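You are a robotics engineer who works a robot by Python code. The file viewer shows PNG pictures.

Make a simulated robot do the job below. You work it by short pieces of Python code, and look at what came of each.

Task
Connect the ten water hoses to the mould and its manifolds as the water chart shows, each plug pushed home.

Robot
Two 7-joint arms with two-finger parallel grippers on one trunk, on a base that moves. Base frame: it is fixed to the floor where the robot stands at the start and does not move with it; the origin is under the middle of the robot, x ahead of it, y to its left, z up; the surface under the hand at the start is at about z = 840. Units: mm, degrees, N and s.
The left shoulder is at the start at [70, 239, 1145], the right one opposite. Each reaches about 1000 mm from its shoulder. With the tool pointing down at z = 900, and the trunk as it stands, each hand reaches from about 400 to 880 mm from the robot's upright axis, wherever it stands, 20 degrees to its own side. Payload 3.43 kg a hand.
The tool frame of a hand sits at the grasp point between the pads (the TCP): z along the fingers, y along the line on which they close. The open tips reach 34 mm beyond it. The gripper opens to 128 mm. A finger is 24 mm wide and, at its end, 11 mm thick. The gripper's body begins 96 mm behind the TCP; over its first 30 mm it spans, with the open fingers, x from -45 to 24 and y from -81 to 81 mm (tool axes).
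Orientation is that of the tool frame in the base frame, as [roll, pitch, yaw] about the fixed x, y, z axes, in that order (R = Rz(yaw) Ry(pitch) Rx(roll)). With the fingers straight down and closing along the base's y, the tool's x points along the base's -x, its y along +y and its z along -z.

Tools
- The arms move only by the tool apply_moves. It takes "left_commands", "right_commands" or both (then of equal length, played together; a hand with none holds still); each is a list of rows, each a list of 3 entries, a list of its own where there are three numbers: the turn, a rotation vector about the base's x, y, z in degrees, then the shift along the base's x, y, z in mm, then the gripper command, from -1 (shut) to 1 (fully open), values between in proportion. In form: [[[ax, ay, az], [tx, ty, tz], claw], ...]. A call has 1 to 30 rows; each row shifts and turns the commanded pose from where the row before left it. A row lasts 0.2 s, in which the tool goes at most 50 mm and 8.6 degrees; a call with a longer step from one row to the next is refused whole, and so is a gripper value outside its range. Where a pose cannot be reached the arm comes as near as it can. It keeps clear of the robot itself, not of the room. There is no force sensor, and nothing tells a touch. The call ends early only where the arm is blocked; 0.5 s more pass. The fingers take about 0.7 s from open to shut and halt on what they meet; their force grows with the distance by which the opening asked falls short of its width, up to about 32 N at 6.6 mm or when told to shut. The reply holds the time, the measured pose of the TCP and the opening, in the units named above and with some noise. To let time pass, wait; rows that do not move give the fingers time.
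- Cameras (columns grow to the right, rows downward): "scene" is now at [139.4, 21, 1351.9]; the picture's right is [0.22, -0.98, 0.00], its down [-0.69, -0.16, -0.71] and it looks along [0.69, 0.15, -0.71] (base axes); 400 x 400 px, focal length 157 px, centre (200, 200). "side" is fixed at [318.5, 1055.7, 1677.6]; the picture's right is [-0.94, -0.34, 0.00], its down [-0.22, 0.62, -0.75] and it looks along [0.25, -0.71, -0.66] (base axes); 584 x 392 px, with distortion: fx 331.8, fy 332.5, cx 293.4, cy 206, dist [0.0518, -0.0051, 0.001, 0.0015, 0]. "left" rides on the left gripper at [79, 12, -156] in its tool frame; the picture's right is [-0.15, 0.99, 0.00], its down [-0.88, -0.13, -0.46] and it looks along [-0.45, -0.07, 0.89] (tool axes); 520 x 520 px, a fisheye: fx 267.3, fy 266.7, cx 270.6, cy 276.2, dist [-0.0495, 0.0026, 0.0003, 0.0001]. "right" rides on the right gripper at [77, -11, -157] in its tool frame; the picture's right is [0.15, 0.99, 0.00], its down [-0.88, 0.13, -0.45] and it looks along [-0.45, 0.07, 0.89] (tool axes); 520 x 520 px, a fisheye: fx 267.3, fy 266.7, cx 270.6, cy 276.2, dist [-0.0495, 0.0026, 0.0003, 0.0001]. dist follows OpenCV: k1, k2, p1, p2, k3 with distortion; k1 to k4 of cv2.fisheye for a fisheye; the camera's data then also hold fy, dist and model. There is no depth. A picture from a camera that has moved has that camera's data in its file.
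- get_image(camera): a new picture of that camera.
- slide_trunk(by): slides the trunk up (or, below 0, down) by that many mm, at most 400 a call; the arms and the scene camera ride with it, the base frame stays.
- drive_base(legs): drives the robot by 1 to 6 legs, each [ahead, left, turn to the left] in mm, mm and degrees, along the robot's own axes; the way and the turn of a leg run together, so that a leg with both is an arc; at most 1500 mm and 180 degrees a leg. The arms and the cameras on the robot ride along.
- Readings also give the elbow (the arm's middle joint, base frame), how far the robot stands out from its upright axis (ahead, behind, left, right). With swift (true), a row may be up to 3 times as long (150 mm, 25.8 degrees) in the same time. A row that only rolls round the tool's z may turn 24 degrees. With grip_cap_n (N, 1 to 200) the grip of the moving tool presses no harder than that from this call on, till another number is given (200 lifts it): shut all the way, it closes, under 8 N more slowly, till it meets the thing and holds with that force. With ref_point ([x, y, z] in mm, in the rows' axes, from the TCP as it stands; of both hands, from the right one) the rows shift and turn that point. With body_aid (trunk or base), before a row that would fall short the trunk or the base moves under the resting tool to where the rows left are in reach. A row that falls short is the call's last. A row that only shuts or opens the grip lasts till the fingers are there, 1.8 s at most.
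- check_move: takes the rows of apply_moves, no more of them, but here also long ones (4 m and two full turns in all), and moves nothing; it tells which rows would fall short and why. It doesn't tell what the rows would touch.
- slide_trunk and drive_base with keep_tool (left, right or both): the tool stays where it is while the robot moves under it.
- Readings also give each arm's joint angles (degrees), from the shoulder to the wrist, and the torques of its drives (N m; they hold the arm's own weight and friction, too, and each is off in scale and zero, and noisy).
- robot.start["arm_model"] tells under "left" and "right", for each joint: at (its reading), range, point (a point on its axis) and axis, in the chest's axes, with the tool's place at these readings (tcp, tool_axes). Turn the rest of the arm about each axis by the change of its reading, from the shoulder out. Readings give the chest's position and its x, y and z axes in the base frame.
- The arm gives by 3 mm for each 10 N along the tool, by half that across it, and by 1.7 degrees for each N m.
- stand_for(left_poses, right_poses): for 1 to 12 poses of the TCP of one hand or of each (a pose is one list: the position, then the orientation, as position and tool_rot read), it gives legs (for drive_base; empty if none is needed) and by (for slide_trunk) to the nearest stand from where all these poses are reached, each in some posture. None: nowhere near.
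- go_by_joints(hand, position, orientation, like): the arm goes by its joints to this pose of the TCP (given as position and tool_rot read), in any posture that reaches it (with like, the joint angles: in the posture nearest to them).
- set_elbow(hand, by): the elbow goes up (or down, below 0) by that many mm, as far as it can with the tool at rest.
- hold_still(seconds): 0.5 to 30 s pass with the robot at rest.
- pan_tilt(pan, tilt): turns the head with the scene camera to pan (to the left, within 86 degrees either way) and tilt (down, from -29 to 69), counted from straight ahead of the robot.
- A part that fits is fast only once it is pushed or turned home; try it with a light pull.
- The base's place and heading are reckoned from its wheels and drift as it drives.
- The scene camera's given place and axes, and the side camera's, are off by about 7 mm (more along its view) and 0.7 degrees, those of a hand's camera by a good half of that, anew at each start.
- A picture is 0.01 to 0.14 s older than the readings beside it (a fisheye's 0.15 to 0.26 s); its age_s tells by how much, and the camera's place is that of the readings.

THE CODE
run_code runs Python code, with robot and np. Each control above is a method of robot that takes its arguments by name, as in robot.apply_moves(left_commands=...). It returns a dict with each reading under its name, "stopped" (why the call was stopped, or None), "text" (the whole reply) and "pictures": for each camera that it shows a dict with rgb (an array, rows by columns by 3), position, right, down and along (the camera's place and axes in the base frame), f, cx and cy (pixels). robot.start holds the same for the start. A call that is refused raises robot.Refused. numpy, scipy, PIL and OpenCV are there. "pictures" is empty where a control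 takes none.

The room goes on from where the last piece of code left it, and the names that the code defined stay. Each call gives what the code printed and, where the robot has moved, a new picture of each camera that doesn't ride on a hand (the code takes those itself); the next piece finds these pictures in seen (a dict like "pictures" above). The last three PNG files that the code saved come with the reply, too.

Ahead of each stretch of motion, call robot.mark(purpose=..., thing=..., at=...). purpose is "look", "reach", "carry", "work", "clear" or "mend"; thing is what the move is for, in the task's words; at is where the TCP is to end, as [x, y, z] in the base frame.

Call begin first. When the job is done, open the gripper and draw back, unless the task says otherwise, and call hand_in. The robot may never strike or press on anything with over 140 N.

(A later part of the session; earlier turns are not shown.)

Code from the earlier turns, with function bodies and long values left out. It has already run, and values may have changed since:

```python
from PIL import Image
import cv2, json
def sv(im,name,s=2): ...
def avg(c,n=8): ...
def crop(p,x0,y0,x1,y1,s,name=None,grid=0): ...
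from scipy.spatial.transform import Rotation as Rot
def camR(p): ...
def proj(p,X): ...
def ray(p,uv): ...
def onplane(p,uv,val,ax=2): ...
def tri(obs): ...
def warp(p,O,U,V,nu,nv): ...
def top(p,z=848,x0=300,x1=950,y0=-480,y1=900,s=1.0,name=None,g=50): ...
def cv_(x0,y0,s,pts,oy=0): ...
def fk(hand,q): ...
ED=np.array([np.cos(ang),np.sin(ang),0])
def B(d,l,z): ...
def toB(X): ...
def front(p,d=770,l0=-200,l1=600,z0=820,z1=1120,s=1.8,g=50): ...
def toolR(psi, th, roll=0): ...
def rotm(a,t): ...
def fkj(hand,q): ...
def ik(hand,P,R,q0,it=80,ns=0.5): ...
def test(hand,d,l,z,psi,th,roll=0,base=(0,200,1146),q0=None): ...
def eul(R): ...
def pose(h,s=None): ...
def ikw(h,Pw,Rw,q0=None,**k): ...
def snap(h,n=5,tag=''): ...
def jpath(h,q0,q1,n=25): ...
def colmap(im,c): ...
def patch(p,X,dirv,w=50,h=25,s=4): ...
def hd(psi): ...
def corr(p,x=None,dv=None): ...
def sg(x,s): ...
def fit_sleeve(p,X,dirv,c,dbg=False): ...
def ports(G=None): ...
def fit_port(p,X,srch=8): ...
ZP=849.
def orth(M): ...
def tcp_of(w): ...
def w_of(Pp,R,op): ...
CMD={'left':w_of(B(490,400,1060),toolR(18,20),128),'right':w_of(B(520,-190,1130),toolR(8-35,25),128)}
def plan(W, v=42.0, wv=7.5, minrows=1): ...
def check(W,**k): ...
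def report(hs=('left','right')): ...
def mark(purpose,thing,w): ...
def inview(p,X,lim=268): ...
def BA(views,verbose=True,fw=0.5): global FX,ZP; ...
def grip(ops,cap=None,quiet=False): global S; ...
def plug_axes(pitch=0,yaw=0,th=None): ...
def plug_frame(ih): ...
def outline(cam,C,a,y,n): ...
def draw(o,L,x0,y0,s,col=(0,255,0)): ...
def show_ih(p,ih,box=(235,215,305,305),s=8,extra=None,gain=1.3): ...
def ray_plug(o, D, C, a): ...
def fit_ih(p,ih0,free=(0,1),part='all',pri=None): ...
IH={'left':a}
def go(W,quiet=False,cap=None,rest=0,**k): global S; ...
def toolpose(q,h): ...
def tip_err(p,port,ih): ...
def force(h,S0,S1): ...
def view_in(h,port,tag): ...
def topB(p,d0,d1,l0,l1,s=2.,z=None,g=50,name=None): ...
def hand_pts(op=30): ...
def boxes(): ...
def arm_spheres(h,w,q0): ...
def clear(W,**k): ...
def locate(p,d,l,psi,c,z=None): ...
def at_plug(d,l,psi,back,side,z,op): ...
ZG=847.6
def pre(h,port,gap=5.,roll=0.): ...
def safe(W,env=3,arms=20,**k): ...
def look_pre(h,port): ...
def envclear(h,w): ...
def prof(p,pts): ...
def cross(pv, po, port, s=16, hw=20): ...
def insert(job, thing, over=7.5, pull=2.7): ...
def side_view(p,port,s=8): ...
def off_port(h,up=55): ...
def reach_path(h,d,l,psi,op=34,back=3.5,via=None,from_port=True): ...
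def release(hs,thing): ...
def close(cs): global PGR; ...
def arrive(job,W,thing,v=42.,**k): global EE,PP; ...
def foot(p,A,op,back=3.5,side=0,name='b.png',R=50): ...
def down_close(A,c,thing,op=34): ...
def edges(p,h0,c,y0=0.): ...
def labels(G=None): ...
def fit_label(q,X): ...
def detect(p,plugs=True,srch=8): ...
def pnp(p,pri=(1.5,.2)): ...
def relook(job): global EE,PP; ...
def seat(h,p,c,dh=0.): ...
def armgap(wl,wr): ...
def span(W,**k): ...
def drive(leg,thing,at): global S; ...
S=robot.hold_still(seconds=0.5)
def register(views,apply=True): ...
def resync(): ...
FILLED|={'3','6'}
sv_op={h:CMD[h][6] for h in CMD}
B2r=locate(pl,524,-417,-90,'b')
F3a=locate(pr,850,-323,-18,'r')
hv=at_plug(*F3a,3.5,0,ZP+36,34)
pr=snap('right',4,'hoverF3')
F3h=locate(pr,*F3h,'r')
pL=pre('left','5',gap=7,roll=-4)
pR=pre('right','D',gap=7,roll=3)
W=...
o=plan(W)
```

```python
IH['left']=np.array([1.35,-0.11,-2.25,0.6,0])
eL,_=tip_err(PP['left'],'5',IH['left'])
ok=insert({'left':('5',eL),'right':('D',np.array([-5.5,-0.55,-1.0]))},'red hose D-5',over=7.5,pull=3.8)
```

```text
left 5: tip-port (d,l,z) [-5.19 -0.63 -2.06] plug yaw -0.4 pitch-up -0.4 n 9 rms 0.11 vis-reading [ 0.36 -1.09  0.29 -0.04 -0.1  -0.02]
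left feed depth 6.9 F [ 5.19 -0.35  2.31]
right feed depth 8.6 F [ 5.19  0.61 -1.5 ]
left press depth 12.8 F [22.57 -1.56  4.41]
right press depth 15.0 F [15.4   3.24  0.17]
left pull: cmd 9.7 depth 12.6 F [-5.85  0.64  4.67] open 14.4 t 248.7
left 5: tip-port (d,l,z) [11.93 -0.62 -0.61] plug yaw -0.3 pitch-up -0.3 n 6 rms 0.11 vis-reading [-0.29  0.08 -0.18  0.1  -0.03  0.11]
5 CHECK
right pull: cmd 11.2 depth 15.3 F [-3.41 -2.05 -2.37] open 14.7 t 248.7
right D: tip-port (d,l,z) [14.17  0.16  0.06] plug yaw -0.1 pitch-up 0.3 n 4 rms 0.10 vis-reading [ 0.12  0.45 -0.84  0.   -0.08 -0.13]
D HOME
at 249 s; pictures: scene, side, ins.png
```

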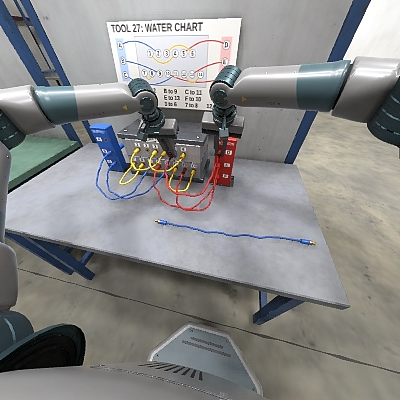

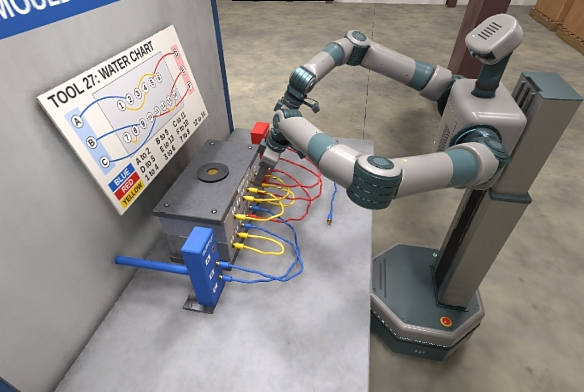

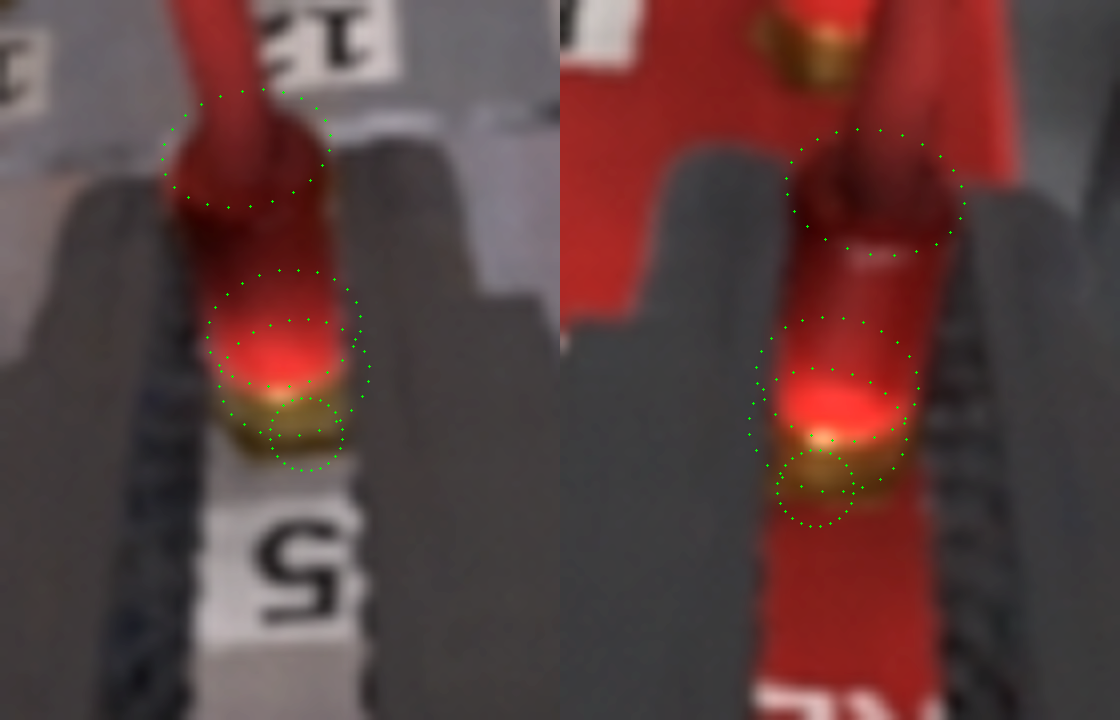

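```python
pr=snap('right',8,'x5');pl=snap('left',8,'x5');detect(pr,plugs=False);detect(pl,plugs=False)
for p in (pr,pl): p['obs'].pop('5',None);p['obs'].pop('D',None)
print(list(pr['obs']),list(pl['obs']))
im=np.vstack([np.hstack([side_view(pr,k,s=8) for k in('5','6')]),np.hstack([side_view(pl,k,s=8) for k in('5','4')]),np.hstack([side_view(pl,k,s=8) for k in('3','D')])])
Image.fromarray(im).save('a.png')
X=proj(corr(pl),ports()['5'])[0].astype(int);crop(pl,X[0]-70,X[1]-55,X[0]+130,X[1]+45,6,'b.png')
X=proj(corr(pr),ports()['5'])[0].astype(int);crop(pr,X[0]-60,X[1]-50,X[0]+50,X[1]+40,9,'c.png')
report();print(S['left_joint torques'])
```

```text
['L6', 'LF', 'LE'] ['2', 'L1', 'L2', 'L3', 'L4', 'L9']
left cmd [751.24 132.72 996.69  -0.    25.    -4.     0.  ] meas-cmd [ 2.41 -0.99 -0.79 -0.43  0.37 -0.07] open 14.4 q [ 108.   46. -103.   97.  -95.   70. -126.]
right cmd [ 748.7   -71.17 1024.44   -0.     25.      3.      0.  ] meas-cmd [ 4.37 -0.79 -0.27 -0.06  0.34  0.25] open 14.7 q [ 110.    6. -102.   79.  -92.   74. -105.]
[27.85, -3.28, 11.6, -0.29, 0.25, 0.02, 0.03]
at 249 s; pictures: a.png, b.png, c.png
```

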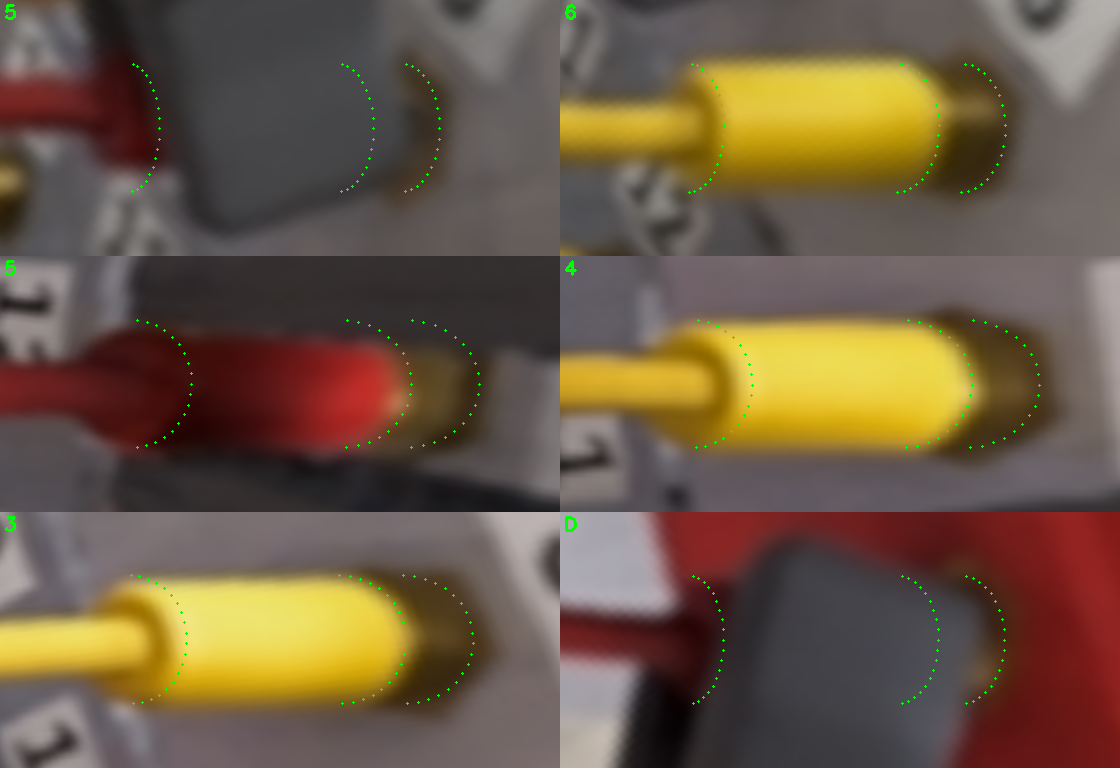

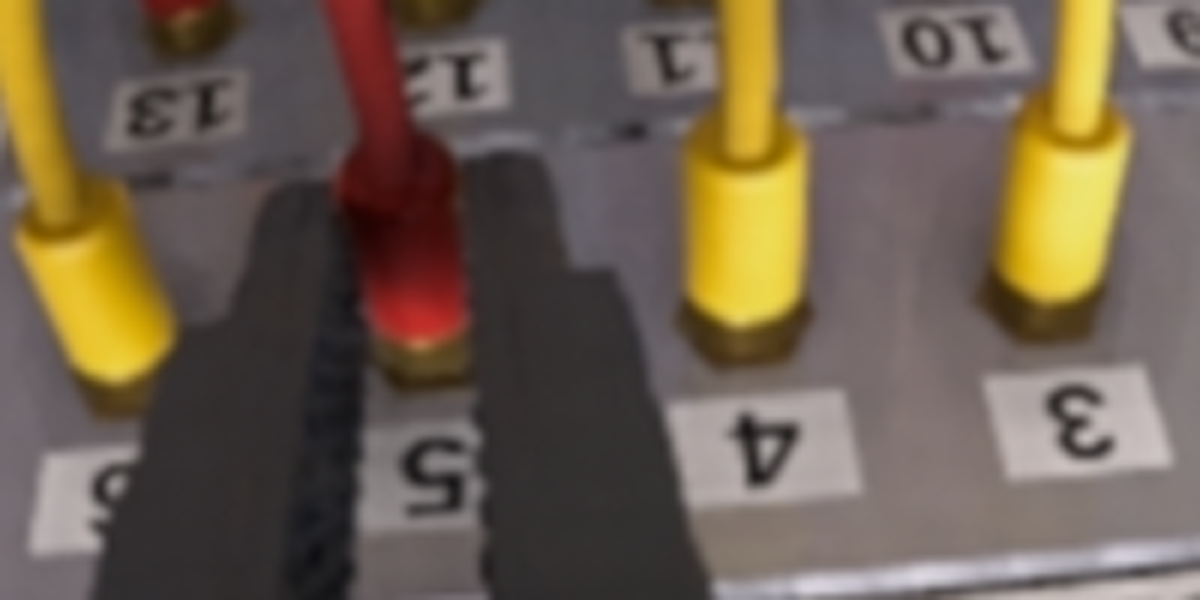

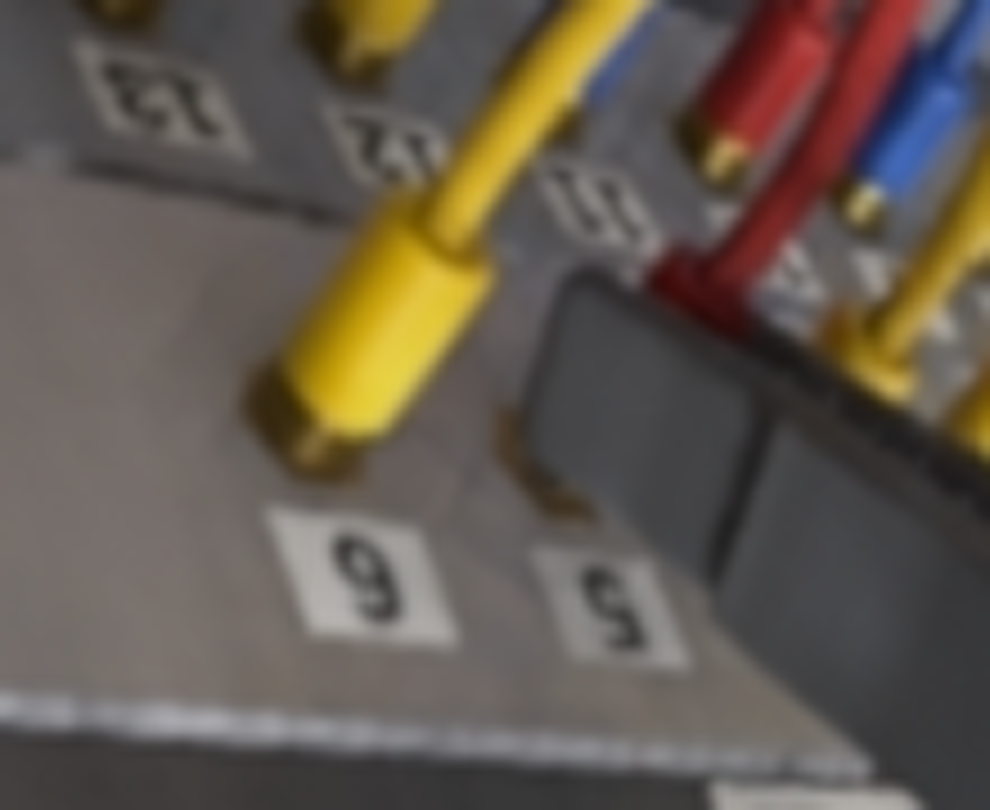

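```python
def sview(p,port,s=10,w=45,h=16,back=25,gain=1.6,ih=None,ph=None):
    q=pnp(p)[0];X=ports()[port];im,O,U,V=patch(q,X-ED*back,ED,w,h,s);im=np.clip((im/255.)**(1/gain)*255,0,255).astype(np.uint8).copy()
    nrm=np.cross(U,V);t=np.linspace(0,2*np.pi,49)[:,None]
    def dr(Y,col):
        D=Y-q['position'];k=((O-q['position'])@nrm)/(D@nrm);Z=q['position']+D*k[:,None]-O
        for z in Z: cv2.circle(im,(int(z@U/(U@U)),int(z@V/(V@V))),1,col,-1)
    dr(X+ED*np.arange(-70,5,2.)[:,None],(255,0,255))
    if ih is not None:
        qq=pnp(ph)[0];Pp,R=toolpose(qq,ph['cam']);C,a,y,n=plug_frame(ih)
        for s_,r in((-13,8),(-13,3.5),(13,8),(33,4)): dr(Pp+(C+a*s_+r*(np.cos(t)*y+np.sin(t)*n))@R.T,(0,255,0))
    return im
Image.fromarray(np.vstack([sview(PP['right'],'5',ih=IH['left'],ph=PP['left']),sview(pr,'5',ih=IH['left'],ph=pl)])).save('a.png')
Image.fromarray(np.vstack([sview(PP['left'],'5',ih=IH['left'],ph=PP['left']),sview(pl,'5',ih=IH['left'],ph=pl)])).save('b.png')
print(toB(pnp(pr)[0]['position']),toB(pnp(pl)[0]['position']),pnp(pr)[1],pnp(PP['right'])[1])
```

```text
[ 610.34  -90.72 1159.85] [ 604.79  155.65 1139.41] [-0.26  0.21  0.56  0.03  0.01  0.12] [-0.94  0.12 -0.51  0.01  0.06  0.08]
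at 249 s; pictures: a.png, b.png
```

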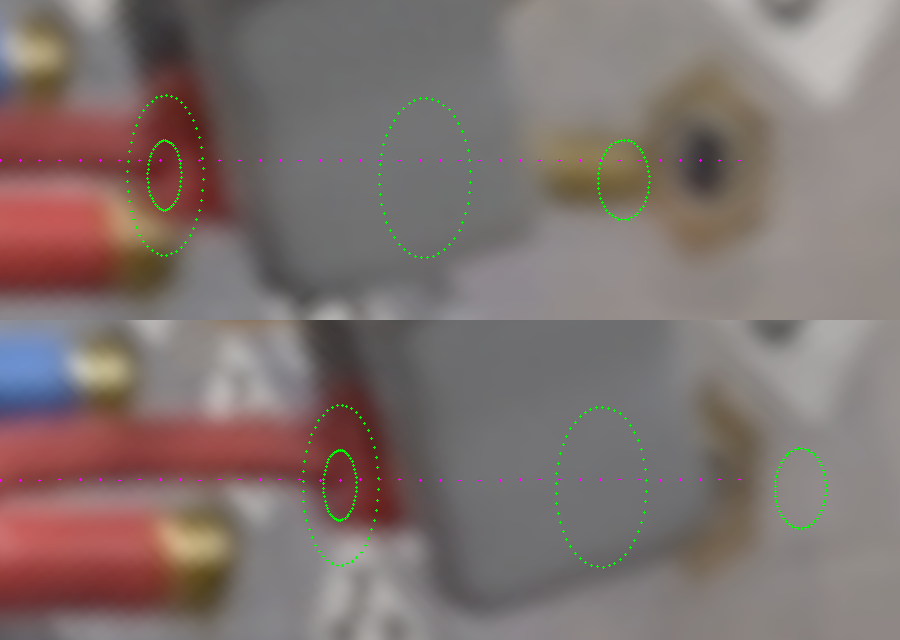

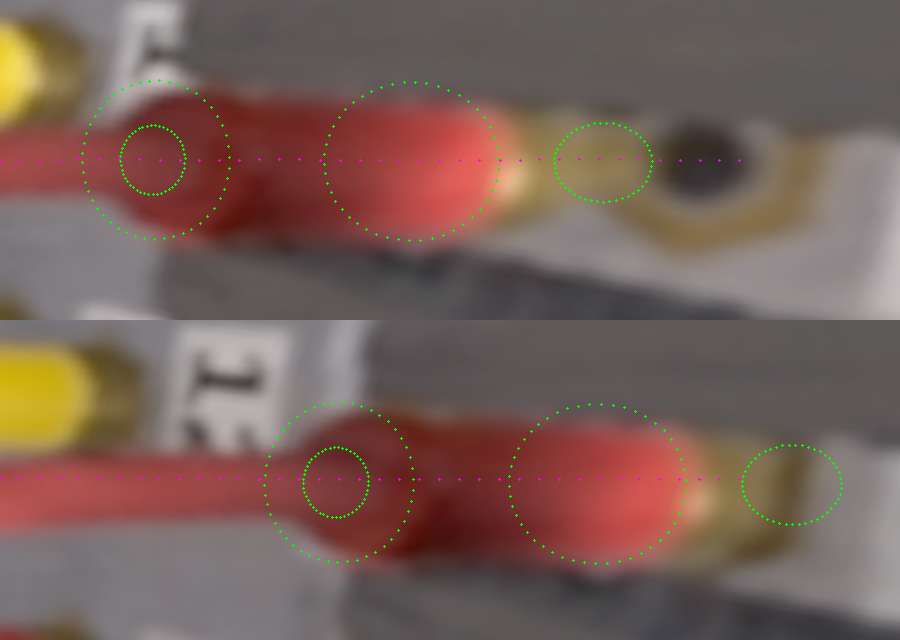

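```python
IH['left']=np.array([1.0,-0.3,1.55,4.7,0])
tip_err(pl,'5',IH['left'])
Image.fromarray(np.vstack([sview(PP['right'],'5',ih=IH['left'],ph=PP['left']),sview(pl,'5',ih=IH['left'],ph=pl)])).save('b.png')
S0=PP['left']['S'];w=CMD['left'].copy();f5=741.54
w1=w.copy();w1[0]=f5+13;w1[2]-=3.5;w1[4]=29.4
w2=w1.copy();w2[0]=f5+22
mark('work','red hose D-5, press the plug home in port 5',w2)
go({'left':[w1]},v=3,wv=2.5,quiet=True)
go({'left':[w2]},v=5,rest=2)
print('F',force('left',S0,S)[0])
p2,e2=view_in('left','5','press')
pr=snap('right',6,'x5');detect(pr,plugs=False);pr['obs'].pop('5',None);pr['obs'].pop('D',None)
Image.fromarray(np.vstack([sview(pr,'5',ih=IH['left'],ph=p2),sview(p2,'5',ih=IH['left'],ph=p2)])).save('a.png')
```

```text
left 5: tip-port (d,l,z) [11.49 -0.71  0.68] plug yaw -0.6 pitch-up -4.3 n 6 rms 0.11 vis-reading [-0.25  0.08 -0.21  0.11 -0.02  0.1 ]
t 251.2 rows 6
left cmd [763.54 132.72 993.19  -0.    29.4   -4.     0.  ] meas-cmd [-5.14 -0.22  1.34 -0.31 -0.62 -0.21] open 14.4 q [ 108.   47. -103.   99.  -99.   68. -124.]
F [17.11 -0.29 -1.1 ]
left 5: tip-port (d,l,z) [15.47 -0.6   0.83] plug yaw -0.3 pitch-up -0.9 n 7 rms 0.13 vis-reading [-1.01 -0.79 -0.81  0.07 -0.02  0.04]
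at 251 s; pictures: scene, side, b.png, a.png
```

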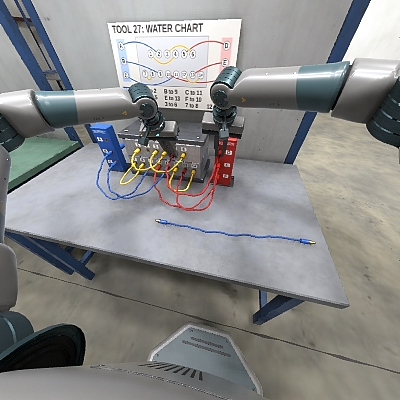

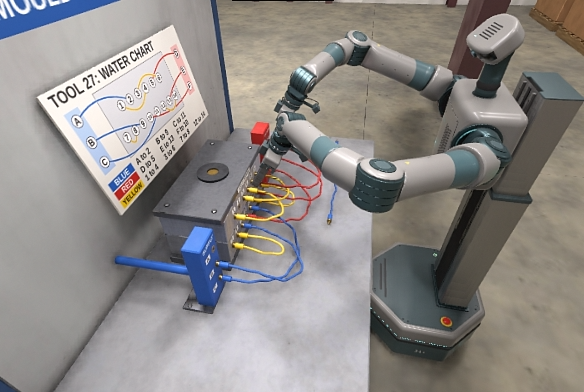

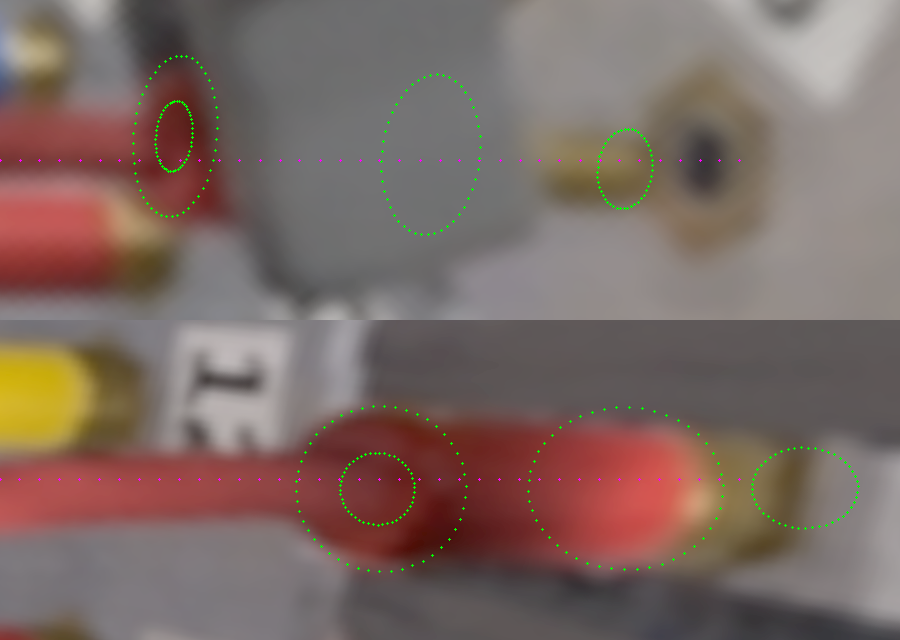

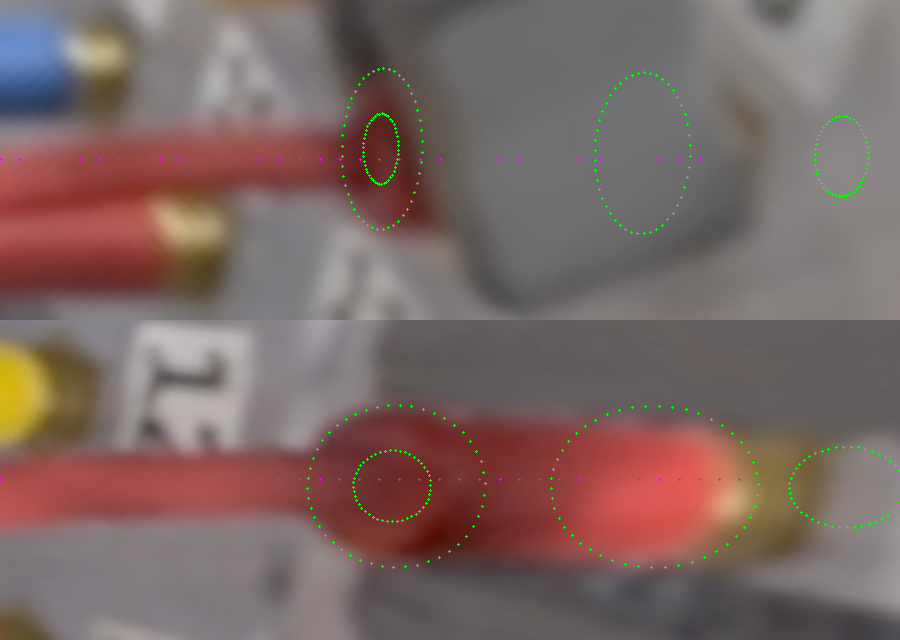

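```python
w3=w2.copy();w3[0]=f5+12.0
mark('work','red hose D-5, light pull at port 5',w3)
go({'left':[w3]},v=8,rest=2)
print('F',force('left',S0,S)[0])
p3,e3=view_in('left','5','pull')
pr=snap('right',6,'x5');detect(pr,plugs=False);pr['obs'].pop('5',None);pr['obs'].pop('D',None)
im=np.vstack([np.hstack([side_view(pr,k,s=8) for k in('5','6')]),np.hstack([side_view(p3,k,s=8) for k in('5','4')]),np.hstack([side_view(p3,k,s=8) for k in('3','1')])])
Image.fromarray(im).save('a.png')
```

```text
t 252.3 rows 5
left cmd [753.54 132.72 993.19  -0.    29.4   -4.     0.  ] meas-cmd [ 4.37  0.41  0.4  -0.2   0.69 -0.16] open 14.4 q [ 108.   48. -103.  101. -101.   67. -122.]
F [-8.22  0.25 -0.19]
left 5: tip-port (d,l,z) [15.11 -0.68  1.23] plug yaw -0.2 pitch-up 0.3 n 7 rms 0.09 vis-reading [-0.85 -1.53 -0.25 -0.06 -0.09 -0.03]
at 252 s; pictures: scene, side, a.png
```

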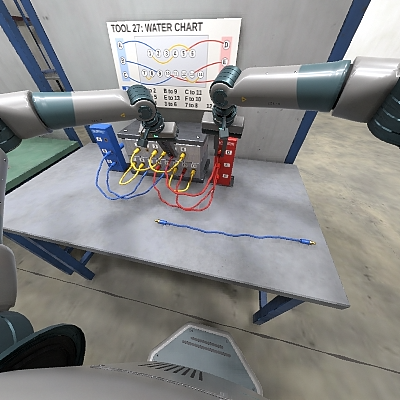

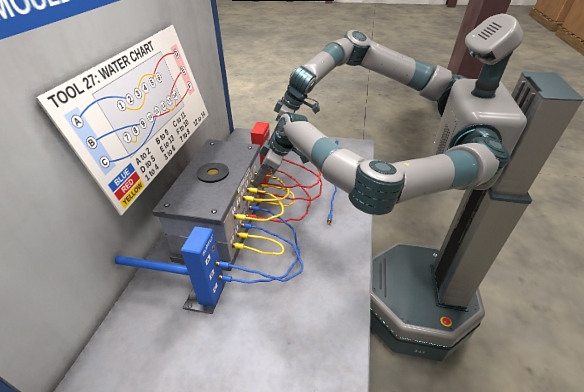

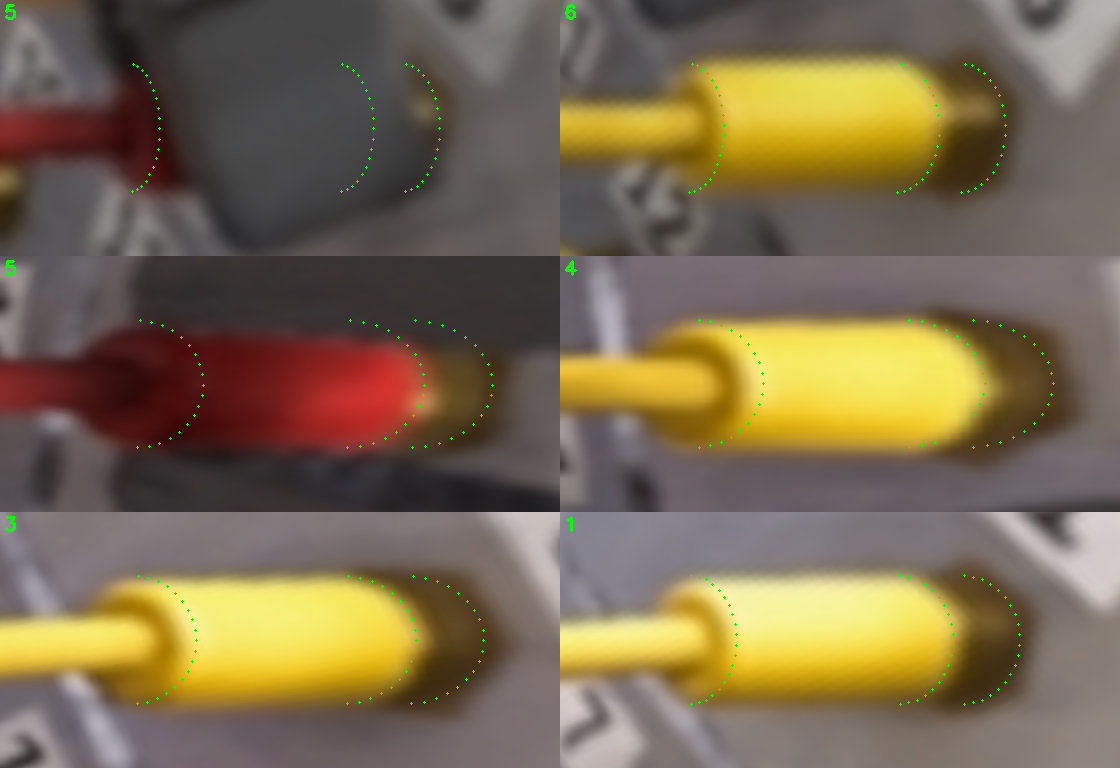

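```python
FILLED|={'5','D'}
ps=snap('scene',6,'b2');pd=snap('side',6,'b2')
Image.fromarray(np.vstack([np.hstack([side_view(pr,k,s=8) for k in('D','E')]),np.hstack([side_view(p3,k,s=8) for k in('D','E')])])).save('a.png')
topB(corr(ps),400,850,-480,520,1.2,name='b.png')
Image.fromarray(np.hstack([crop(ps,130,140,270,250,5,grid=20),crop(pd,240,130,360,240,5,grid=20)])).save('c.png')
B2l=locate(ps,497,102,90,'b');locate(ps,*B2r,'b')
```

```text
plug at 493.8 108.4 psi 88.6 rms 0.22
plug at 522.4 -420.4 psi -90.8 rms 0.18
at 252 s; pictures: a.png, b.png, c.png
```

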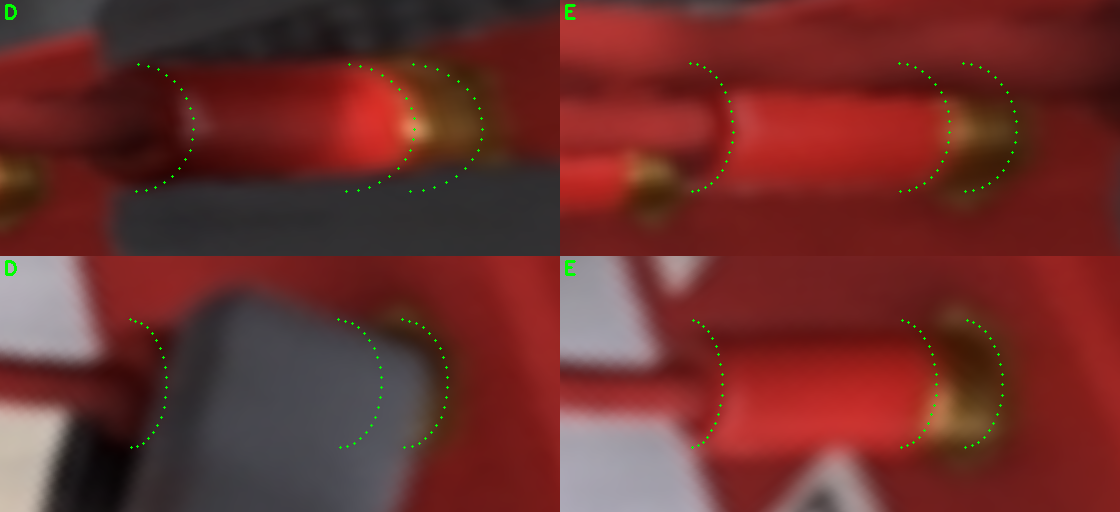

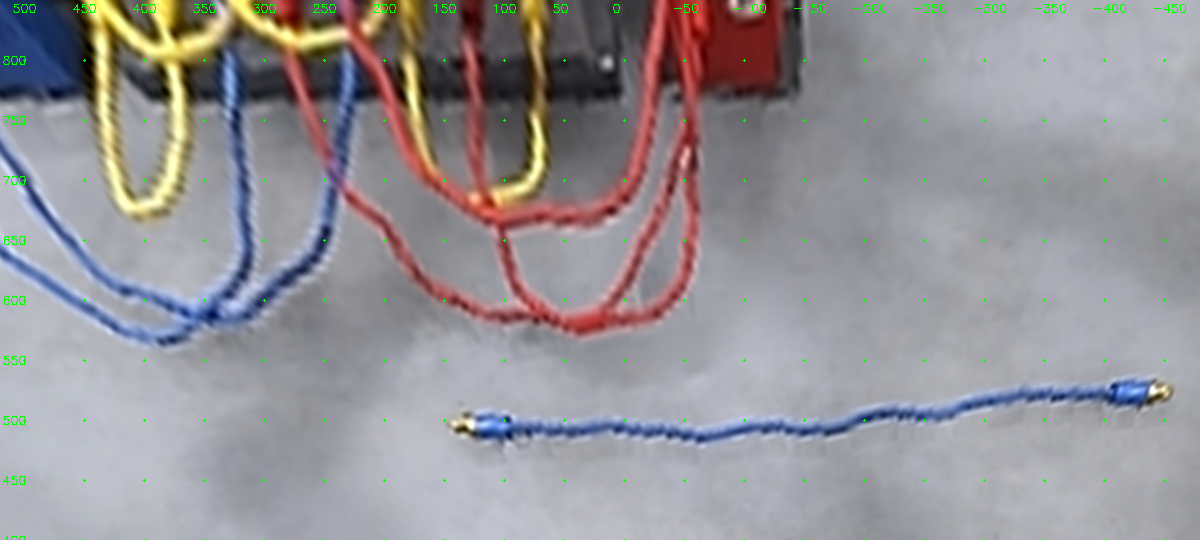

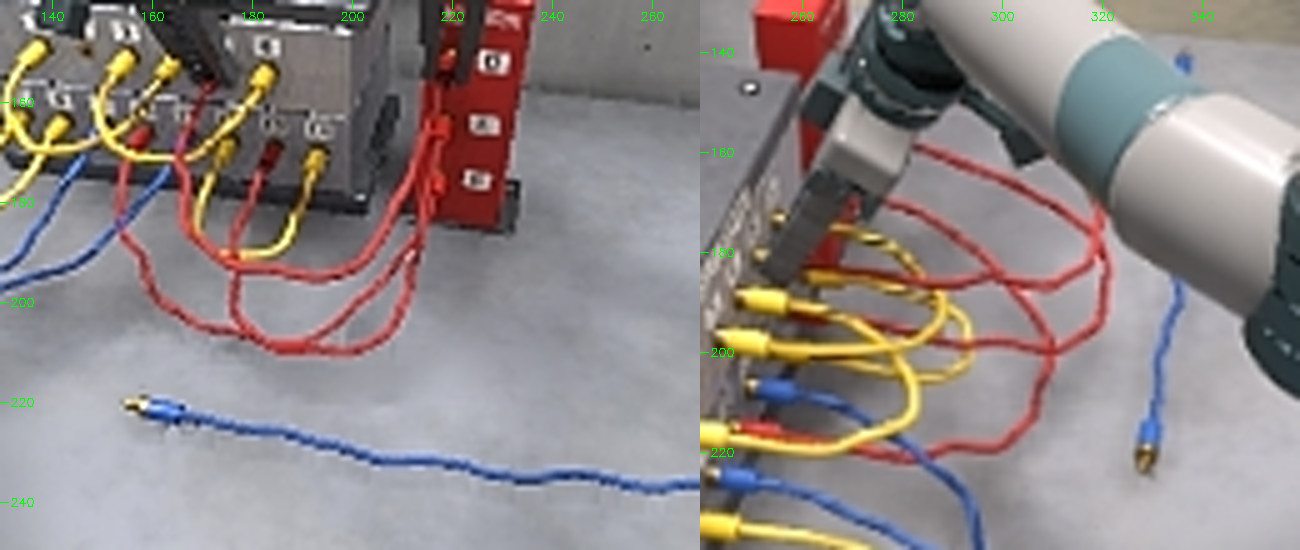

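```python
def colpts(p,box,c):
    x0,y0,x1,y1=box;im=p['rgb'].astype(float);m=(im[...,0]-im[...,1]>45)&(im[...,0]-im[...,2]>45)&(im[...,1]<130)
    v,u=np.nonzero(m[y0:y1,x0:x1]);return np.c_[u+x0,v+y0]
qs,qd=corr(ps),corr(pd)
from scipy.spatial import cKDTree
T=cKDTree(np.array([[268,184],[280,185],[292,186],[302,186],[308,187],[314,184],[319,179],[319,175],[315,171],[306,166],[295,162],[284,159]],float))
poly=np.array([[268,184],[280,185],[292,186],[302,186],[308,187],[314,184],[319,179],[319,175],[315,171],[306,166],[295,162],[284,159]],float)
pp=np.vstack([poly[i]+(poly[i+1]-poly[i])*t for i in range(len(poly)-1) for t in np.linspace(0,1,20)]);T=cKDTree(pp)
loop=[]
for uv in [(165,175),(167,185),(173,191),(180,193),(188,194),(196,194),(203,191),(209,182),(213,172)]:
    dv=ray(qs,np.array(uv,float))[0];X=qs['position']+dv*np.linspace(500,850,351)[:,None];dd=T.query(proj(qd,X))[0];i=dd.argmin();loop.append(toB(X[i]));print(uv,toB(X[i]),dd[i].round(1))
loop=np.array(loop)
for h in CMD: sv_op[h]=CMD[h][6];CMD[h][6]=28
hl=np.array(at_plug(496,104,89.5,3.5,0,ZP+36,34));hr=np.array(at_plug(*B2r,3.5,0,ZP+36,34))
ol=off_port('left');ol[1]+=3;orr=off_port('right')
W={'left':[ol,[620,140,1065,25,25,0,32],[505,115,985,72,25,0,34],hl],
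   'right':[orr,[630,-170,1080,-25,25,0,32],[545,-360,985,-72,25,0,34],hr]}
print(safe(W))
o=plan(W)
lp=np.vstack([loop[i]+(loop[i+1]-loop[i])*t for i in range(len(loop)-1) for t in np.linspace(0,1,6)])
def loopgap(w):
    Pp,R=tcp_of(w);hp=hand_pts(w[6]);X=toB(hp[:,:3]@R.T+Pp);return (np.linalg.norm(X[:,None]-lp[None],axis=2)-hp[:,3][:,None]).min()-4
print([round(loopgap(w)) for w in o['left'][1]],loopgap(np.array(at_plug(496,104,89.5,3.5,0,ZG,34))));print([round(loopgap(w)) for w in o['right'][1]])
for h in CMD: CMD[h][6]=sv_op[h]
```

```text
(165, 175) [ 567.73   97.43 1024.29] 0.1
(167, 185) [572.57  99.69 974.89] 1.8
(173, 191) [569.91  78.27 951.34] 4.0
(180, 193) [578.08  54.29 938.38] 2.0
(188, 194) [569.71  19.37 947.72] 0.0
(196, 194) [578.64  -9.37 945.32] 0.1
(203, 191) [686.08 -15.49 867.41] 0.1
(209, 182) [775.92 -28.24 852.02] 0.0
(213, 172) [708.89 -52.68 962.52] 0.1
N 16 {'left jointmargin': (15.6, 12), 'left mould': (11.2, 0), 'left top': (17.4, 1), 'right jointmargin': (22.9, 16), 'right ret': (15.5, 0), 'arms': (89.1, 0)}
16 rows: every row is in reach
True
[84, 98, 125, 121, 100, 82, 65, 48, 31, 15, 10, 19, 28, 34, 38, 30, 30] 16.75532745768897
[64, 76, 103, 110, 119, 136, 157, 181, 204, 229, 255, 266, 261, 255, 248, 246, 245]
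at 252 s; pictures: scene, side
```

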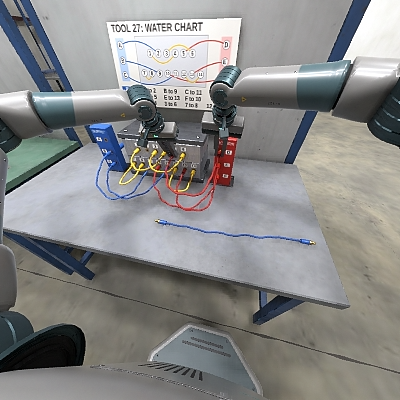

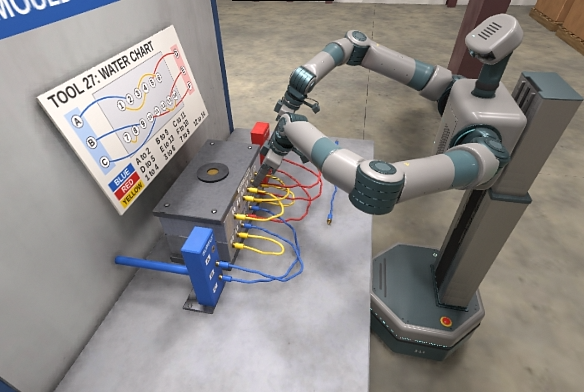

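```python
release(['left','right'],'red hose D-5')
W['left'][1]=[615,145,1072,25,25,0,32];W['left'][2]=[500,120,995,72,25,0,34]
mark('reach','blue hose A-2, both plugs',hl);go(W,rest=2)
pl=snap('left',4,'hoverB2');pr=snap('right',4,'hoverB2')
AL=locate(pl,496,104,89.5,'b');AR=locate(pr,*B2r,'b')
Image.fromarray(np.hstack([foot(pl,AL,34,name=None),foot(pr,AR,34,name=None)])).save('b.png')
Image.fromarray(np.hstack([pl['rgb'],pr['rgb']])).save('a.png')
```

```text
t 257.9 rows 19
left cmd [495.97 100.5  883.57  89.5   25.     0.    34.  ] meas-cmd [-1.14 -0.67  0.47 -0.41  0.4   0.18] open 33.4 q [ 108.   32. -116.  125.  -87.   94.   -2.]
right cmd [ 525.6  -415.84  883.57  -90.08   25.      0.     34.  ] meas-cmd [ 0.82 -2.23 -0.4   0.15  0.   -0.27] open 33.3 q [ 113.   34. -123.  120.  -87.   89.  -11.]
plug at 501.3 103.2 psi 88.8 rms 0.10
plug at 526.1 -417.5 psi -90.5 rms 0.09
at 258 s; pictures: scene, side, b.png, a.png
```

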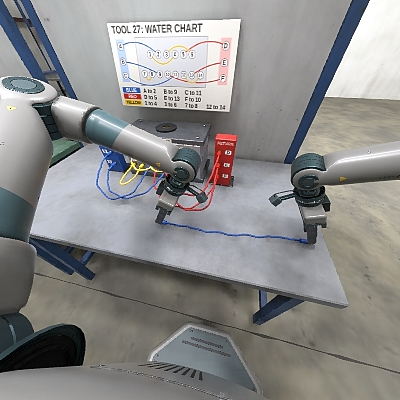

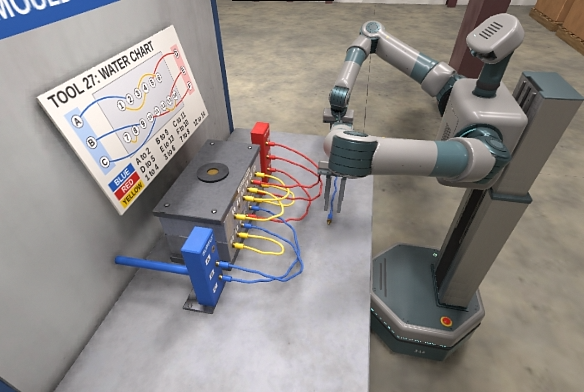

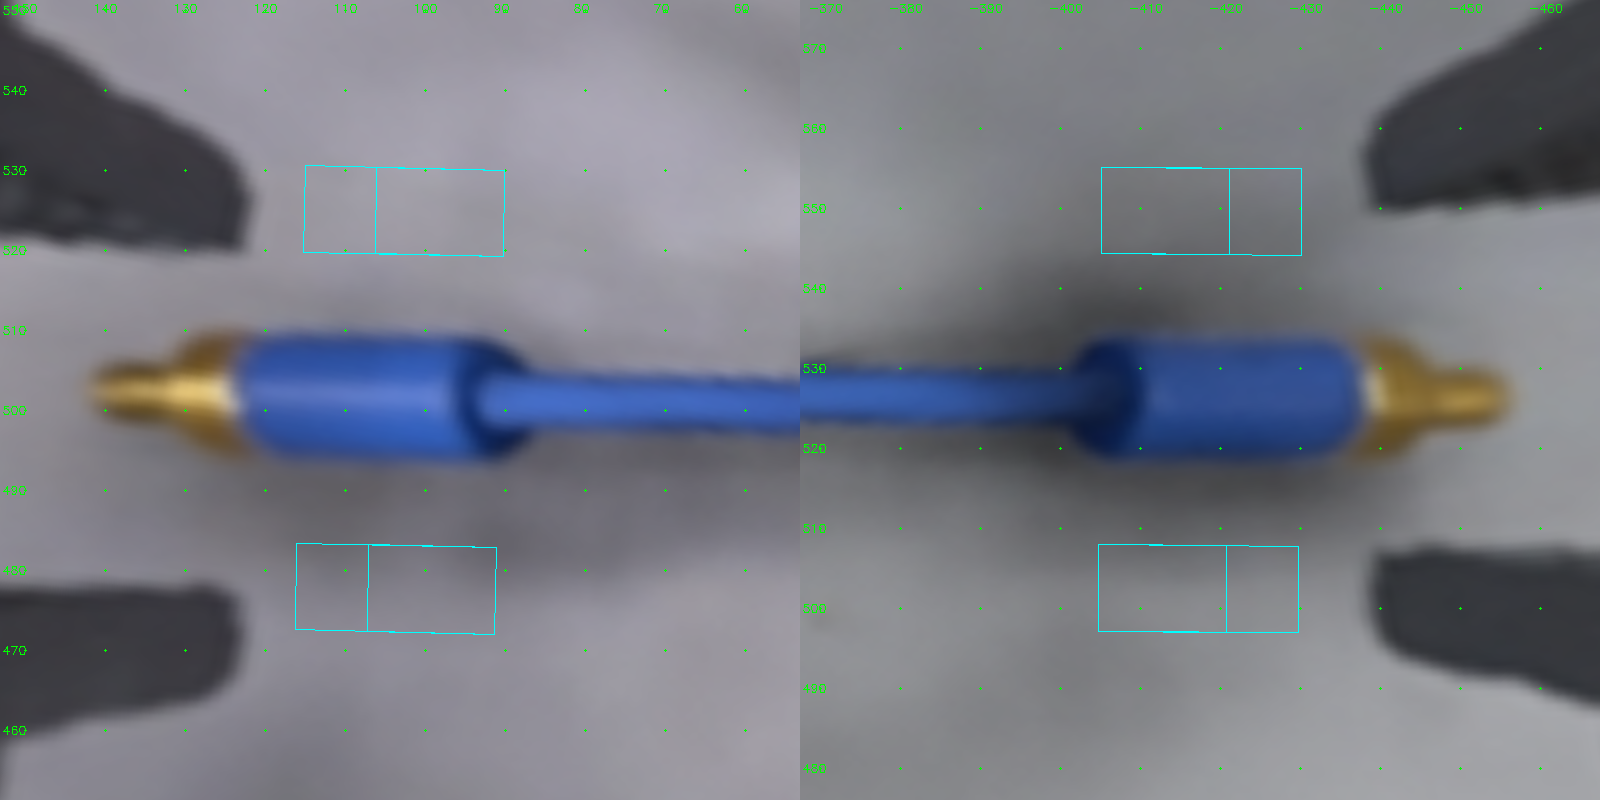

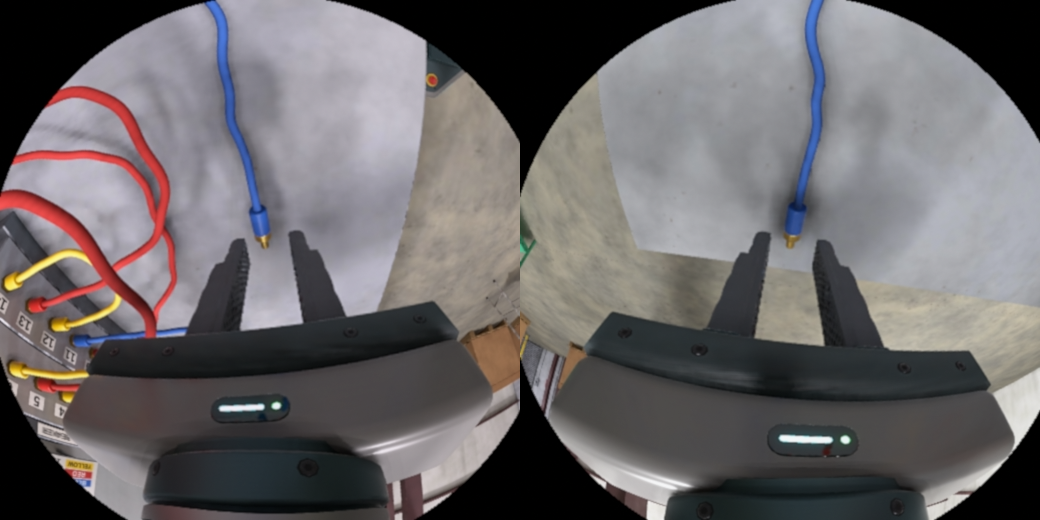

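```python
down_close({'left':(AL[0]+0.8,AL[1],AL[2]),'right':(AR[0]-0.5,AR[1]+1.5,AR[2])},'b','blue hose A-2, both plugs')
```

```text
t 259.8
left cmd [502.03  99.74 847.6   88.77  25.     0.     0.  ] meas-cmd [-1.11  0.27  1.6  -0.01  0.2  -0.09] open 14.4 q [ 105.   32. -118.  124.  -91.   92.   -2.]
right cmd [ 525.6  -412.48  847.6   -90.46   25.      0.      0.  ] meas-cmd [ 0.09 -0.71 -0.62  0.09  0.1  -0.36] open 14.5 q [ 110.   33. -125.  119.  -90.   86.   -8.]
left seat [ 3.37  0.38 -0.88  0.    0.  ]
right seat [ 5.22 -0.44  0.69  0.    0.  ]
at 260 s; pictures: scene, side, seat.png
```

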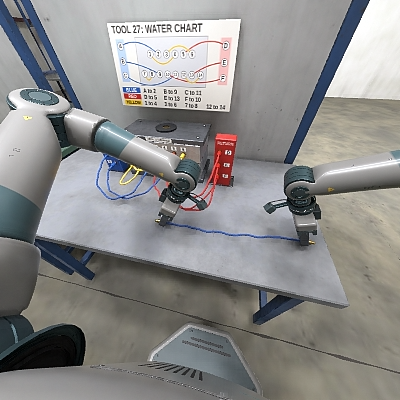

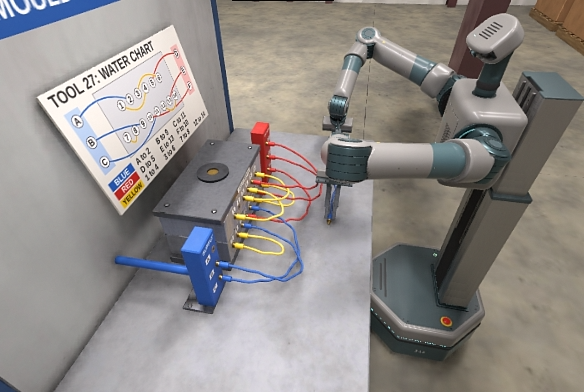

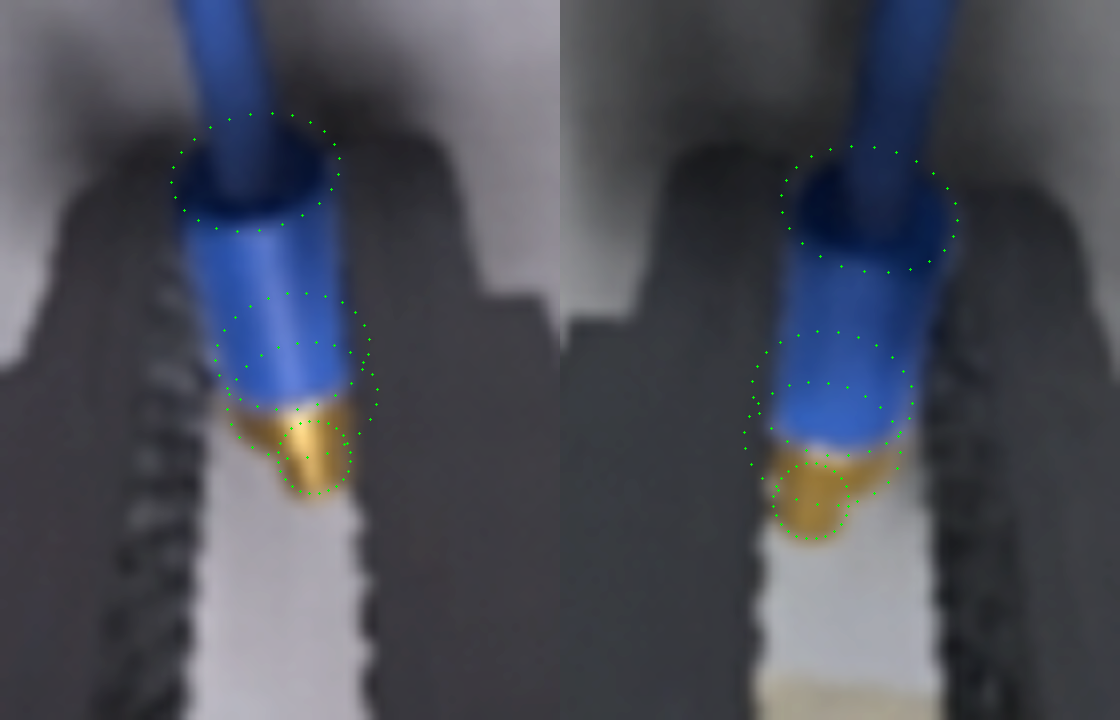

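```python
W={'left':[[497,98,920,88,25,0,0],[497,88,1030,80,25,0,0],[505,80,1085,72,25,0,0]],
   'right':[[522,-408,920,-89,25,0,0],[514,-385,1030,-80,25,0,0],[510,-365,1085,-72,25,0,0]]}
if safe(W):
    mark('carry','blue hose A-2, lift clear',W['left'][-1]);go(W)
    S0=S;at=tcp_of(pre('left','A',gap=9,roll=-3))[0].round(1).tolist()
    robot.mark(purpose='carry',thing='blue hose A-2, to ports A and 2',at=at)
    S=robot.drive_base(legs=[[-5,285,0]])
    print(S['stopped'])
    (x0,y0,a0),(x1,y1,a1)=S0['robot x, y, heading'],S['robot x, y, heading'];print(S['robot x, y, heading'],toB(np.array([x1,y1,0])),'t',S['time'])
    Rz=Rot.from_euler('z',a1-a0,degrees=True).as_matrix()
    for h in CMD:
        g=Rz@(B(*CMD[h][:3])-[x0,y0,0])+[x1,y1,0];CMD[h][:3]=toB(g);CMD[h][3]+=a1-a0
    report()
    pl=snap('left',4,'afterdrive');pr=snap('right',4,'afterdrive');ps=snap('scene',4,'afterdrive')
    Image.fromarray(np.hstack([pl['rgb'],pr['rgb']])).save('a.png')
```

```text
N 8 {'left jointmargin': (17.7, 7), 'right jointmargin': (17.5, 6), 'arms': (110.8, 8)}
8 rows: every row is in reach
t 262.0 rows 8
left cmd [ 505.   80. 1085.   72.   25.    0.    0.] meas-cmd [-0.38 -0.9   0.13 -0.2   0.4   0.  ] open 14.4 q [ 130.   32. -108.  121.  -70.  101.  -27.]
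right cmd [ 510. -365. 1085.  -72.   25.    0.    0.] meas-cmd [ 0.04 -2.3   0.53 -0.11  0.4  -0.45] open 14.5 q [ 131.   32. -110.  120.  -70.  100.  -30.]
None
[-7.3, 146.6, 7.8] [ 13.17 146.19   0.  ] t 264.4
left cmd [ 502.47  365.23 1085.     72.     25.      0.      0.  ] meas-cmd [-2.    1.24  0.07 -0.14  0.   -0.09] open 14.4 q [ 130.   32. -108.  121.  -70.  100.  -27.]
right cmd [ 507.47  -79.77 1085.    -72.     25.      0.      0.  ] meas-cmd [ 0.25 -1.17  1.57  0.02  0.   -0.18] open 14.5 q [ 131.   32. -110.  120.  -71.  100.  -30.]
at 264 s; pictures: scene, side, a.png
```

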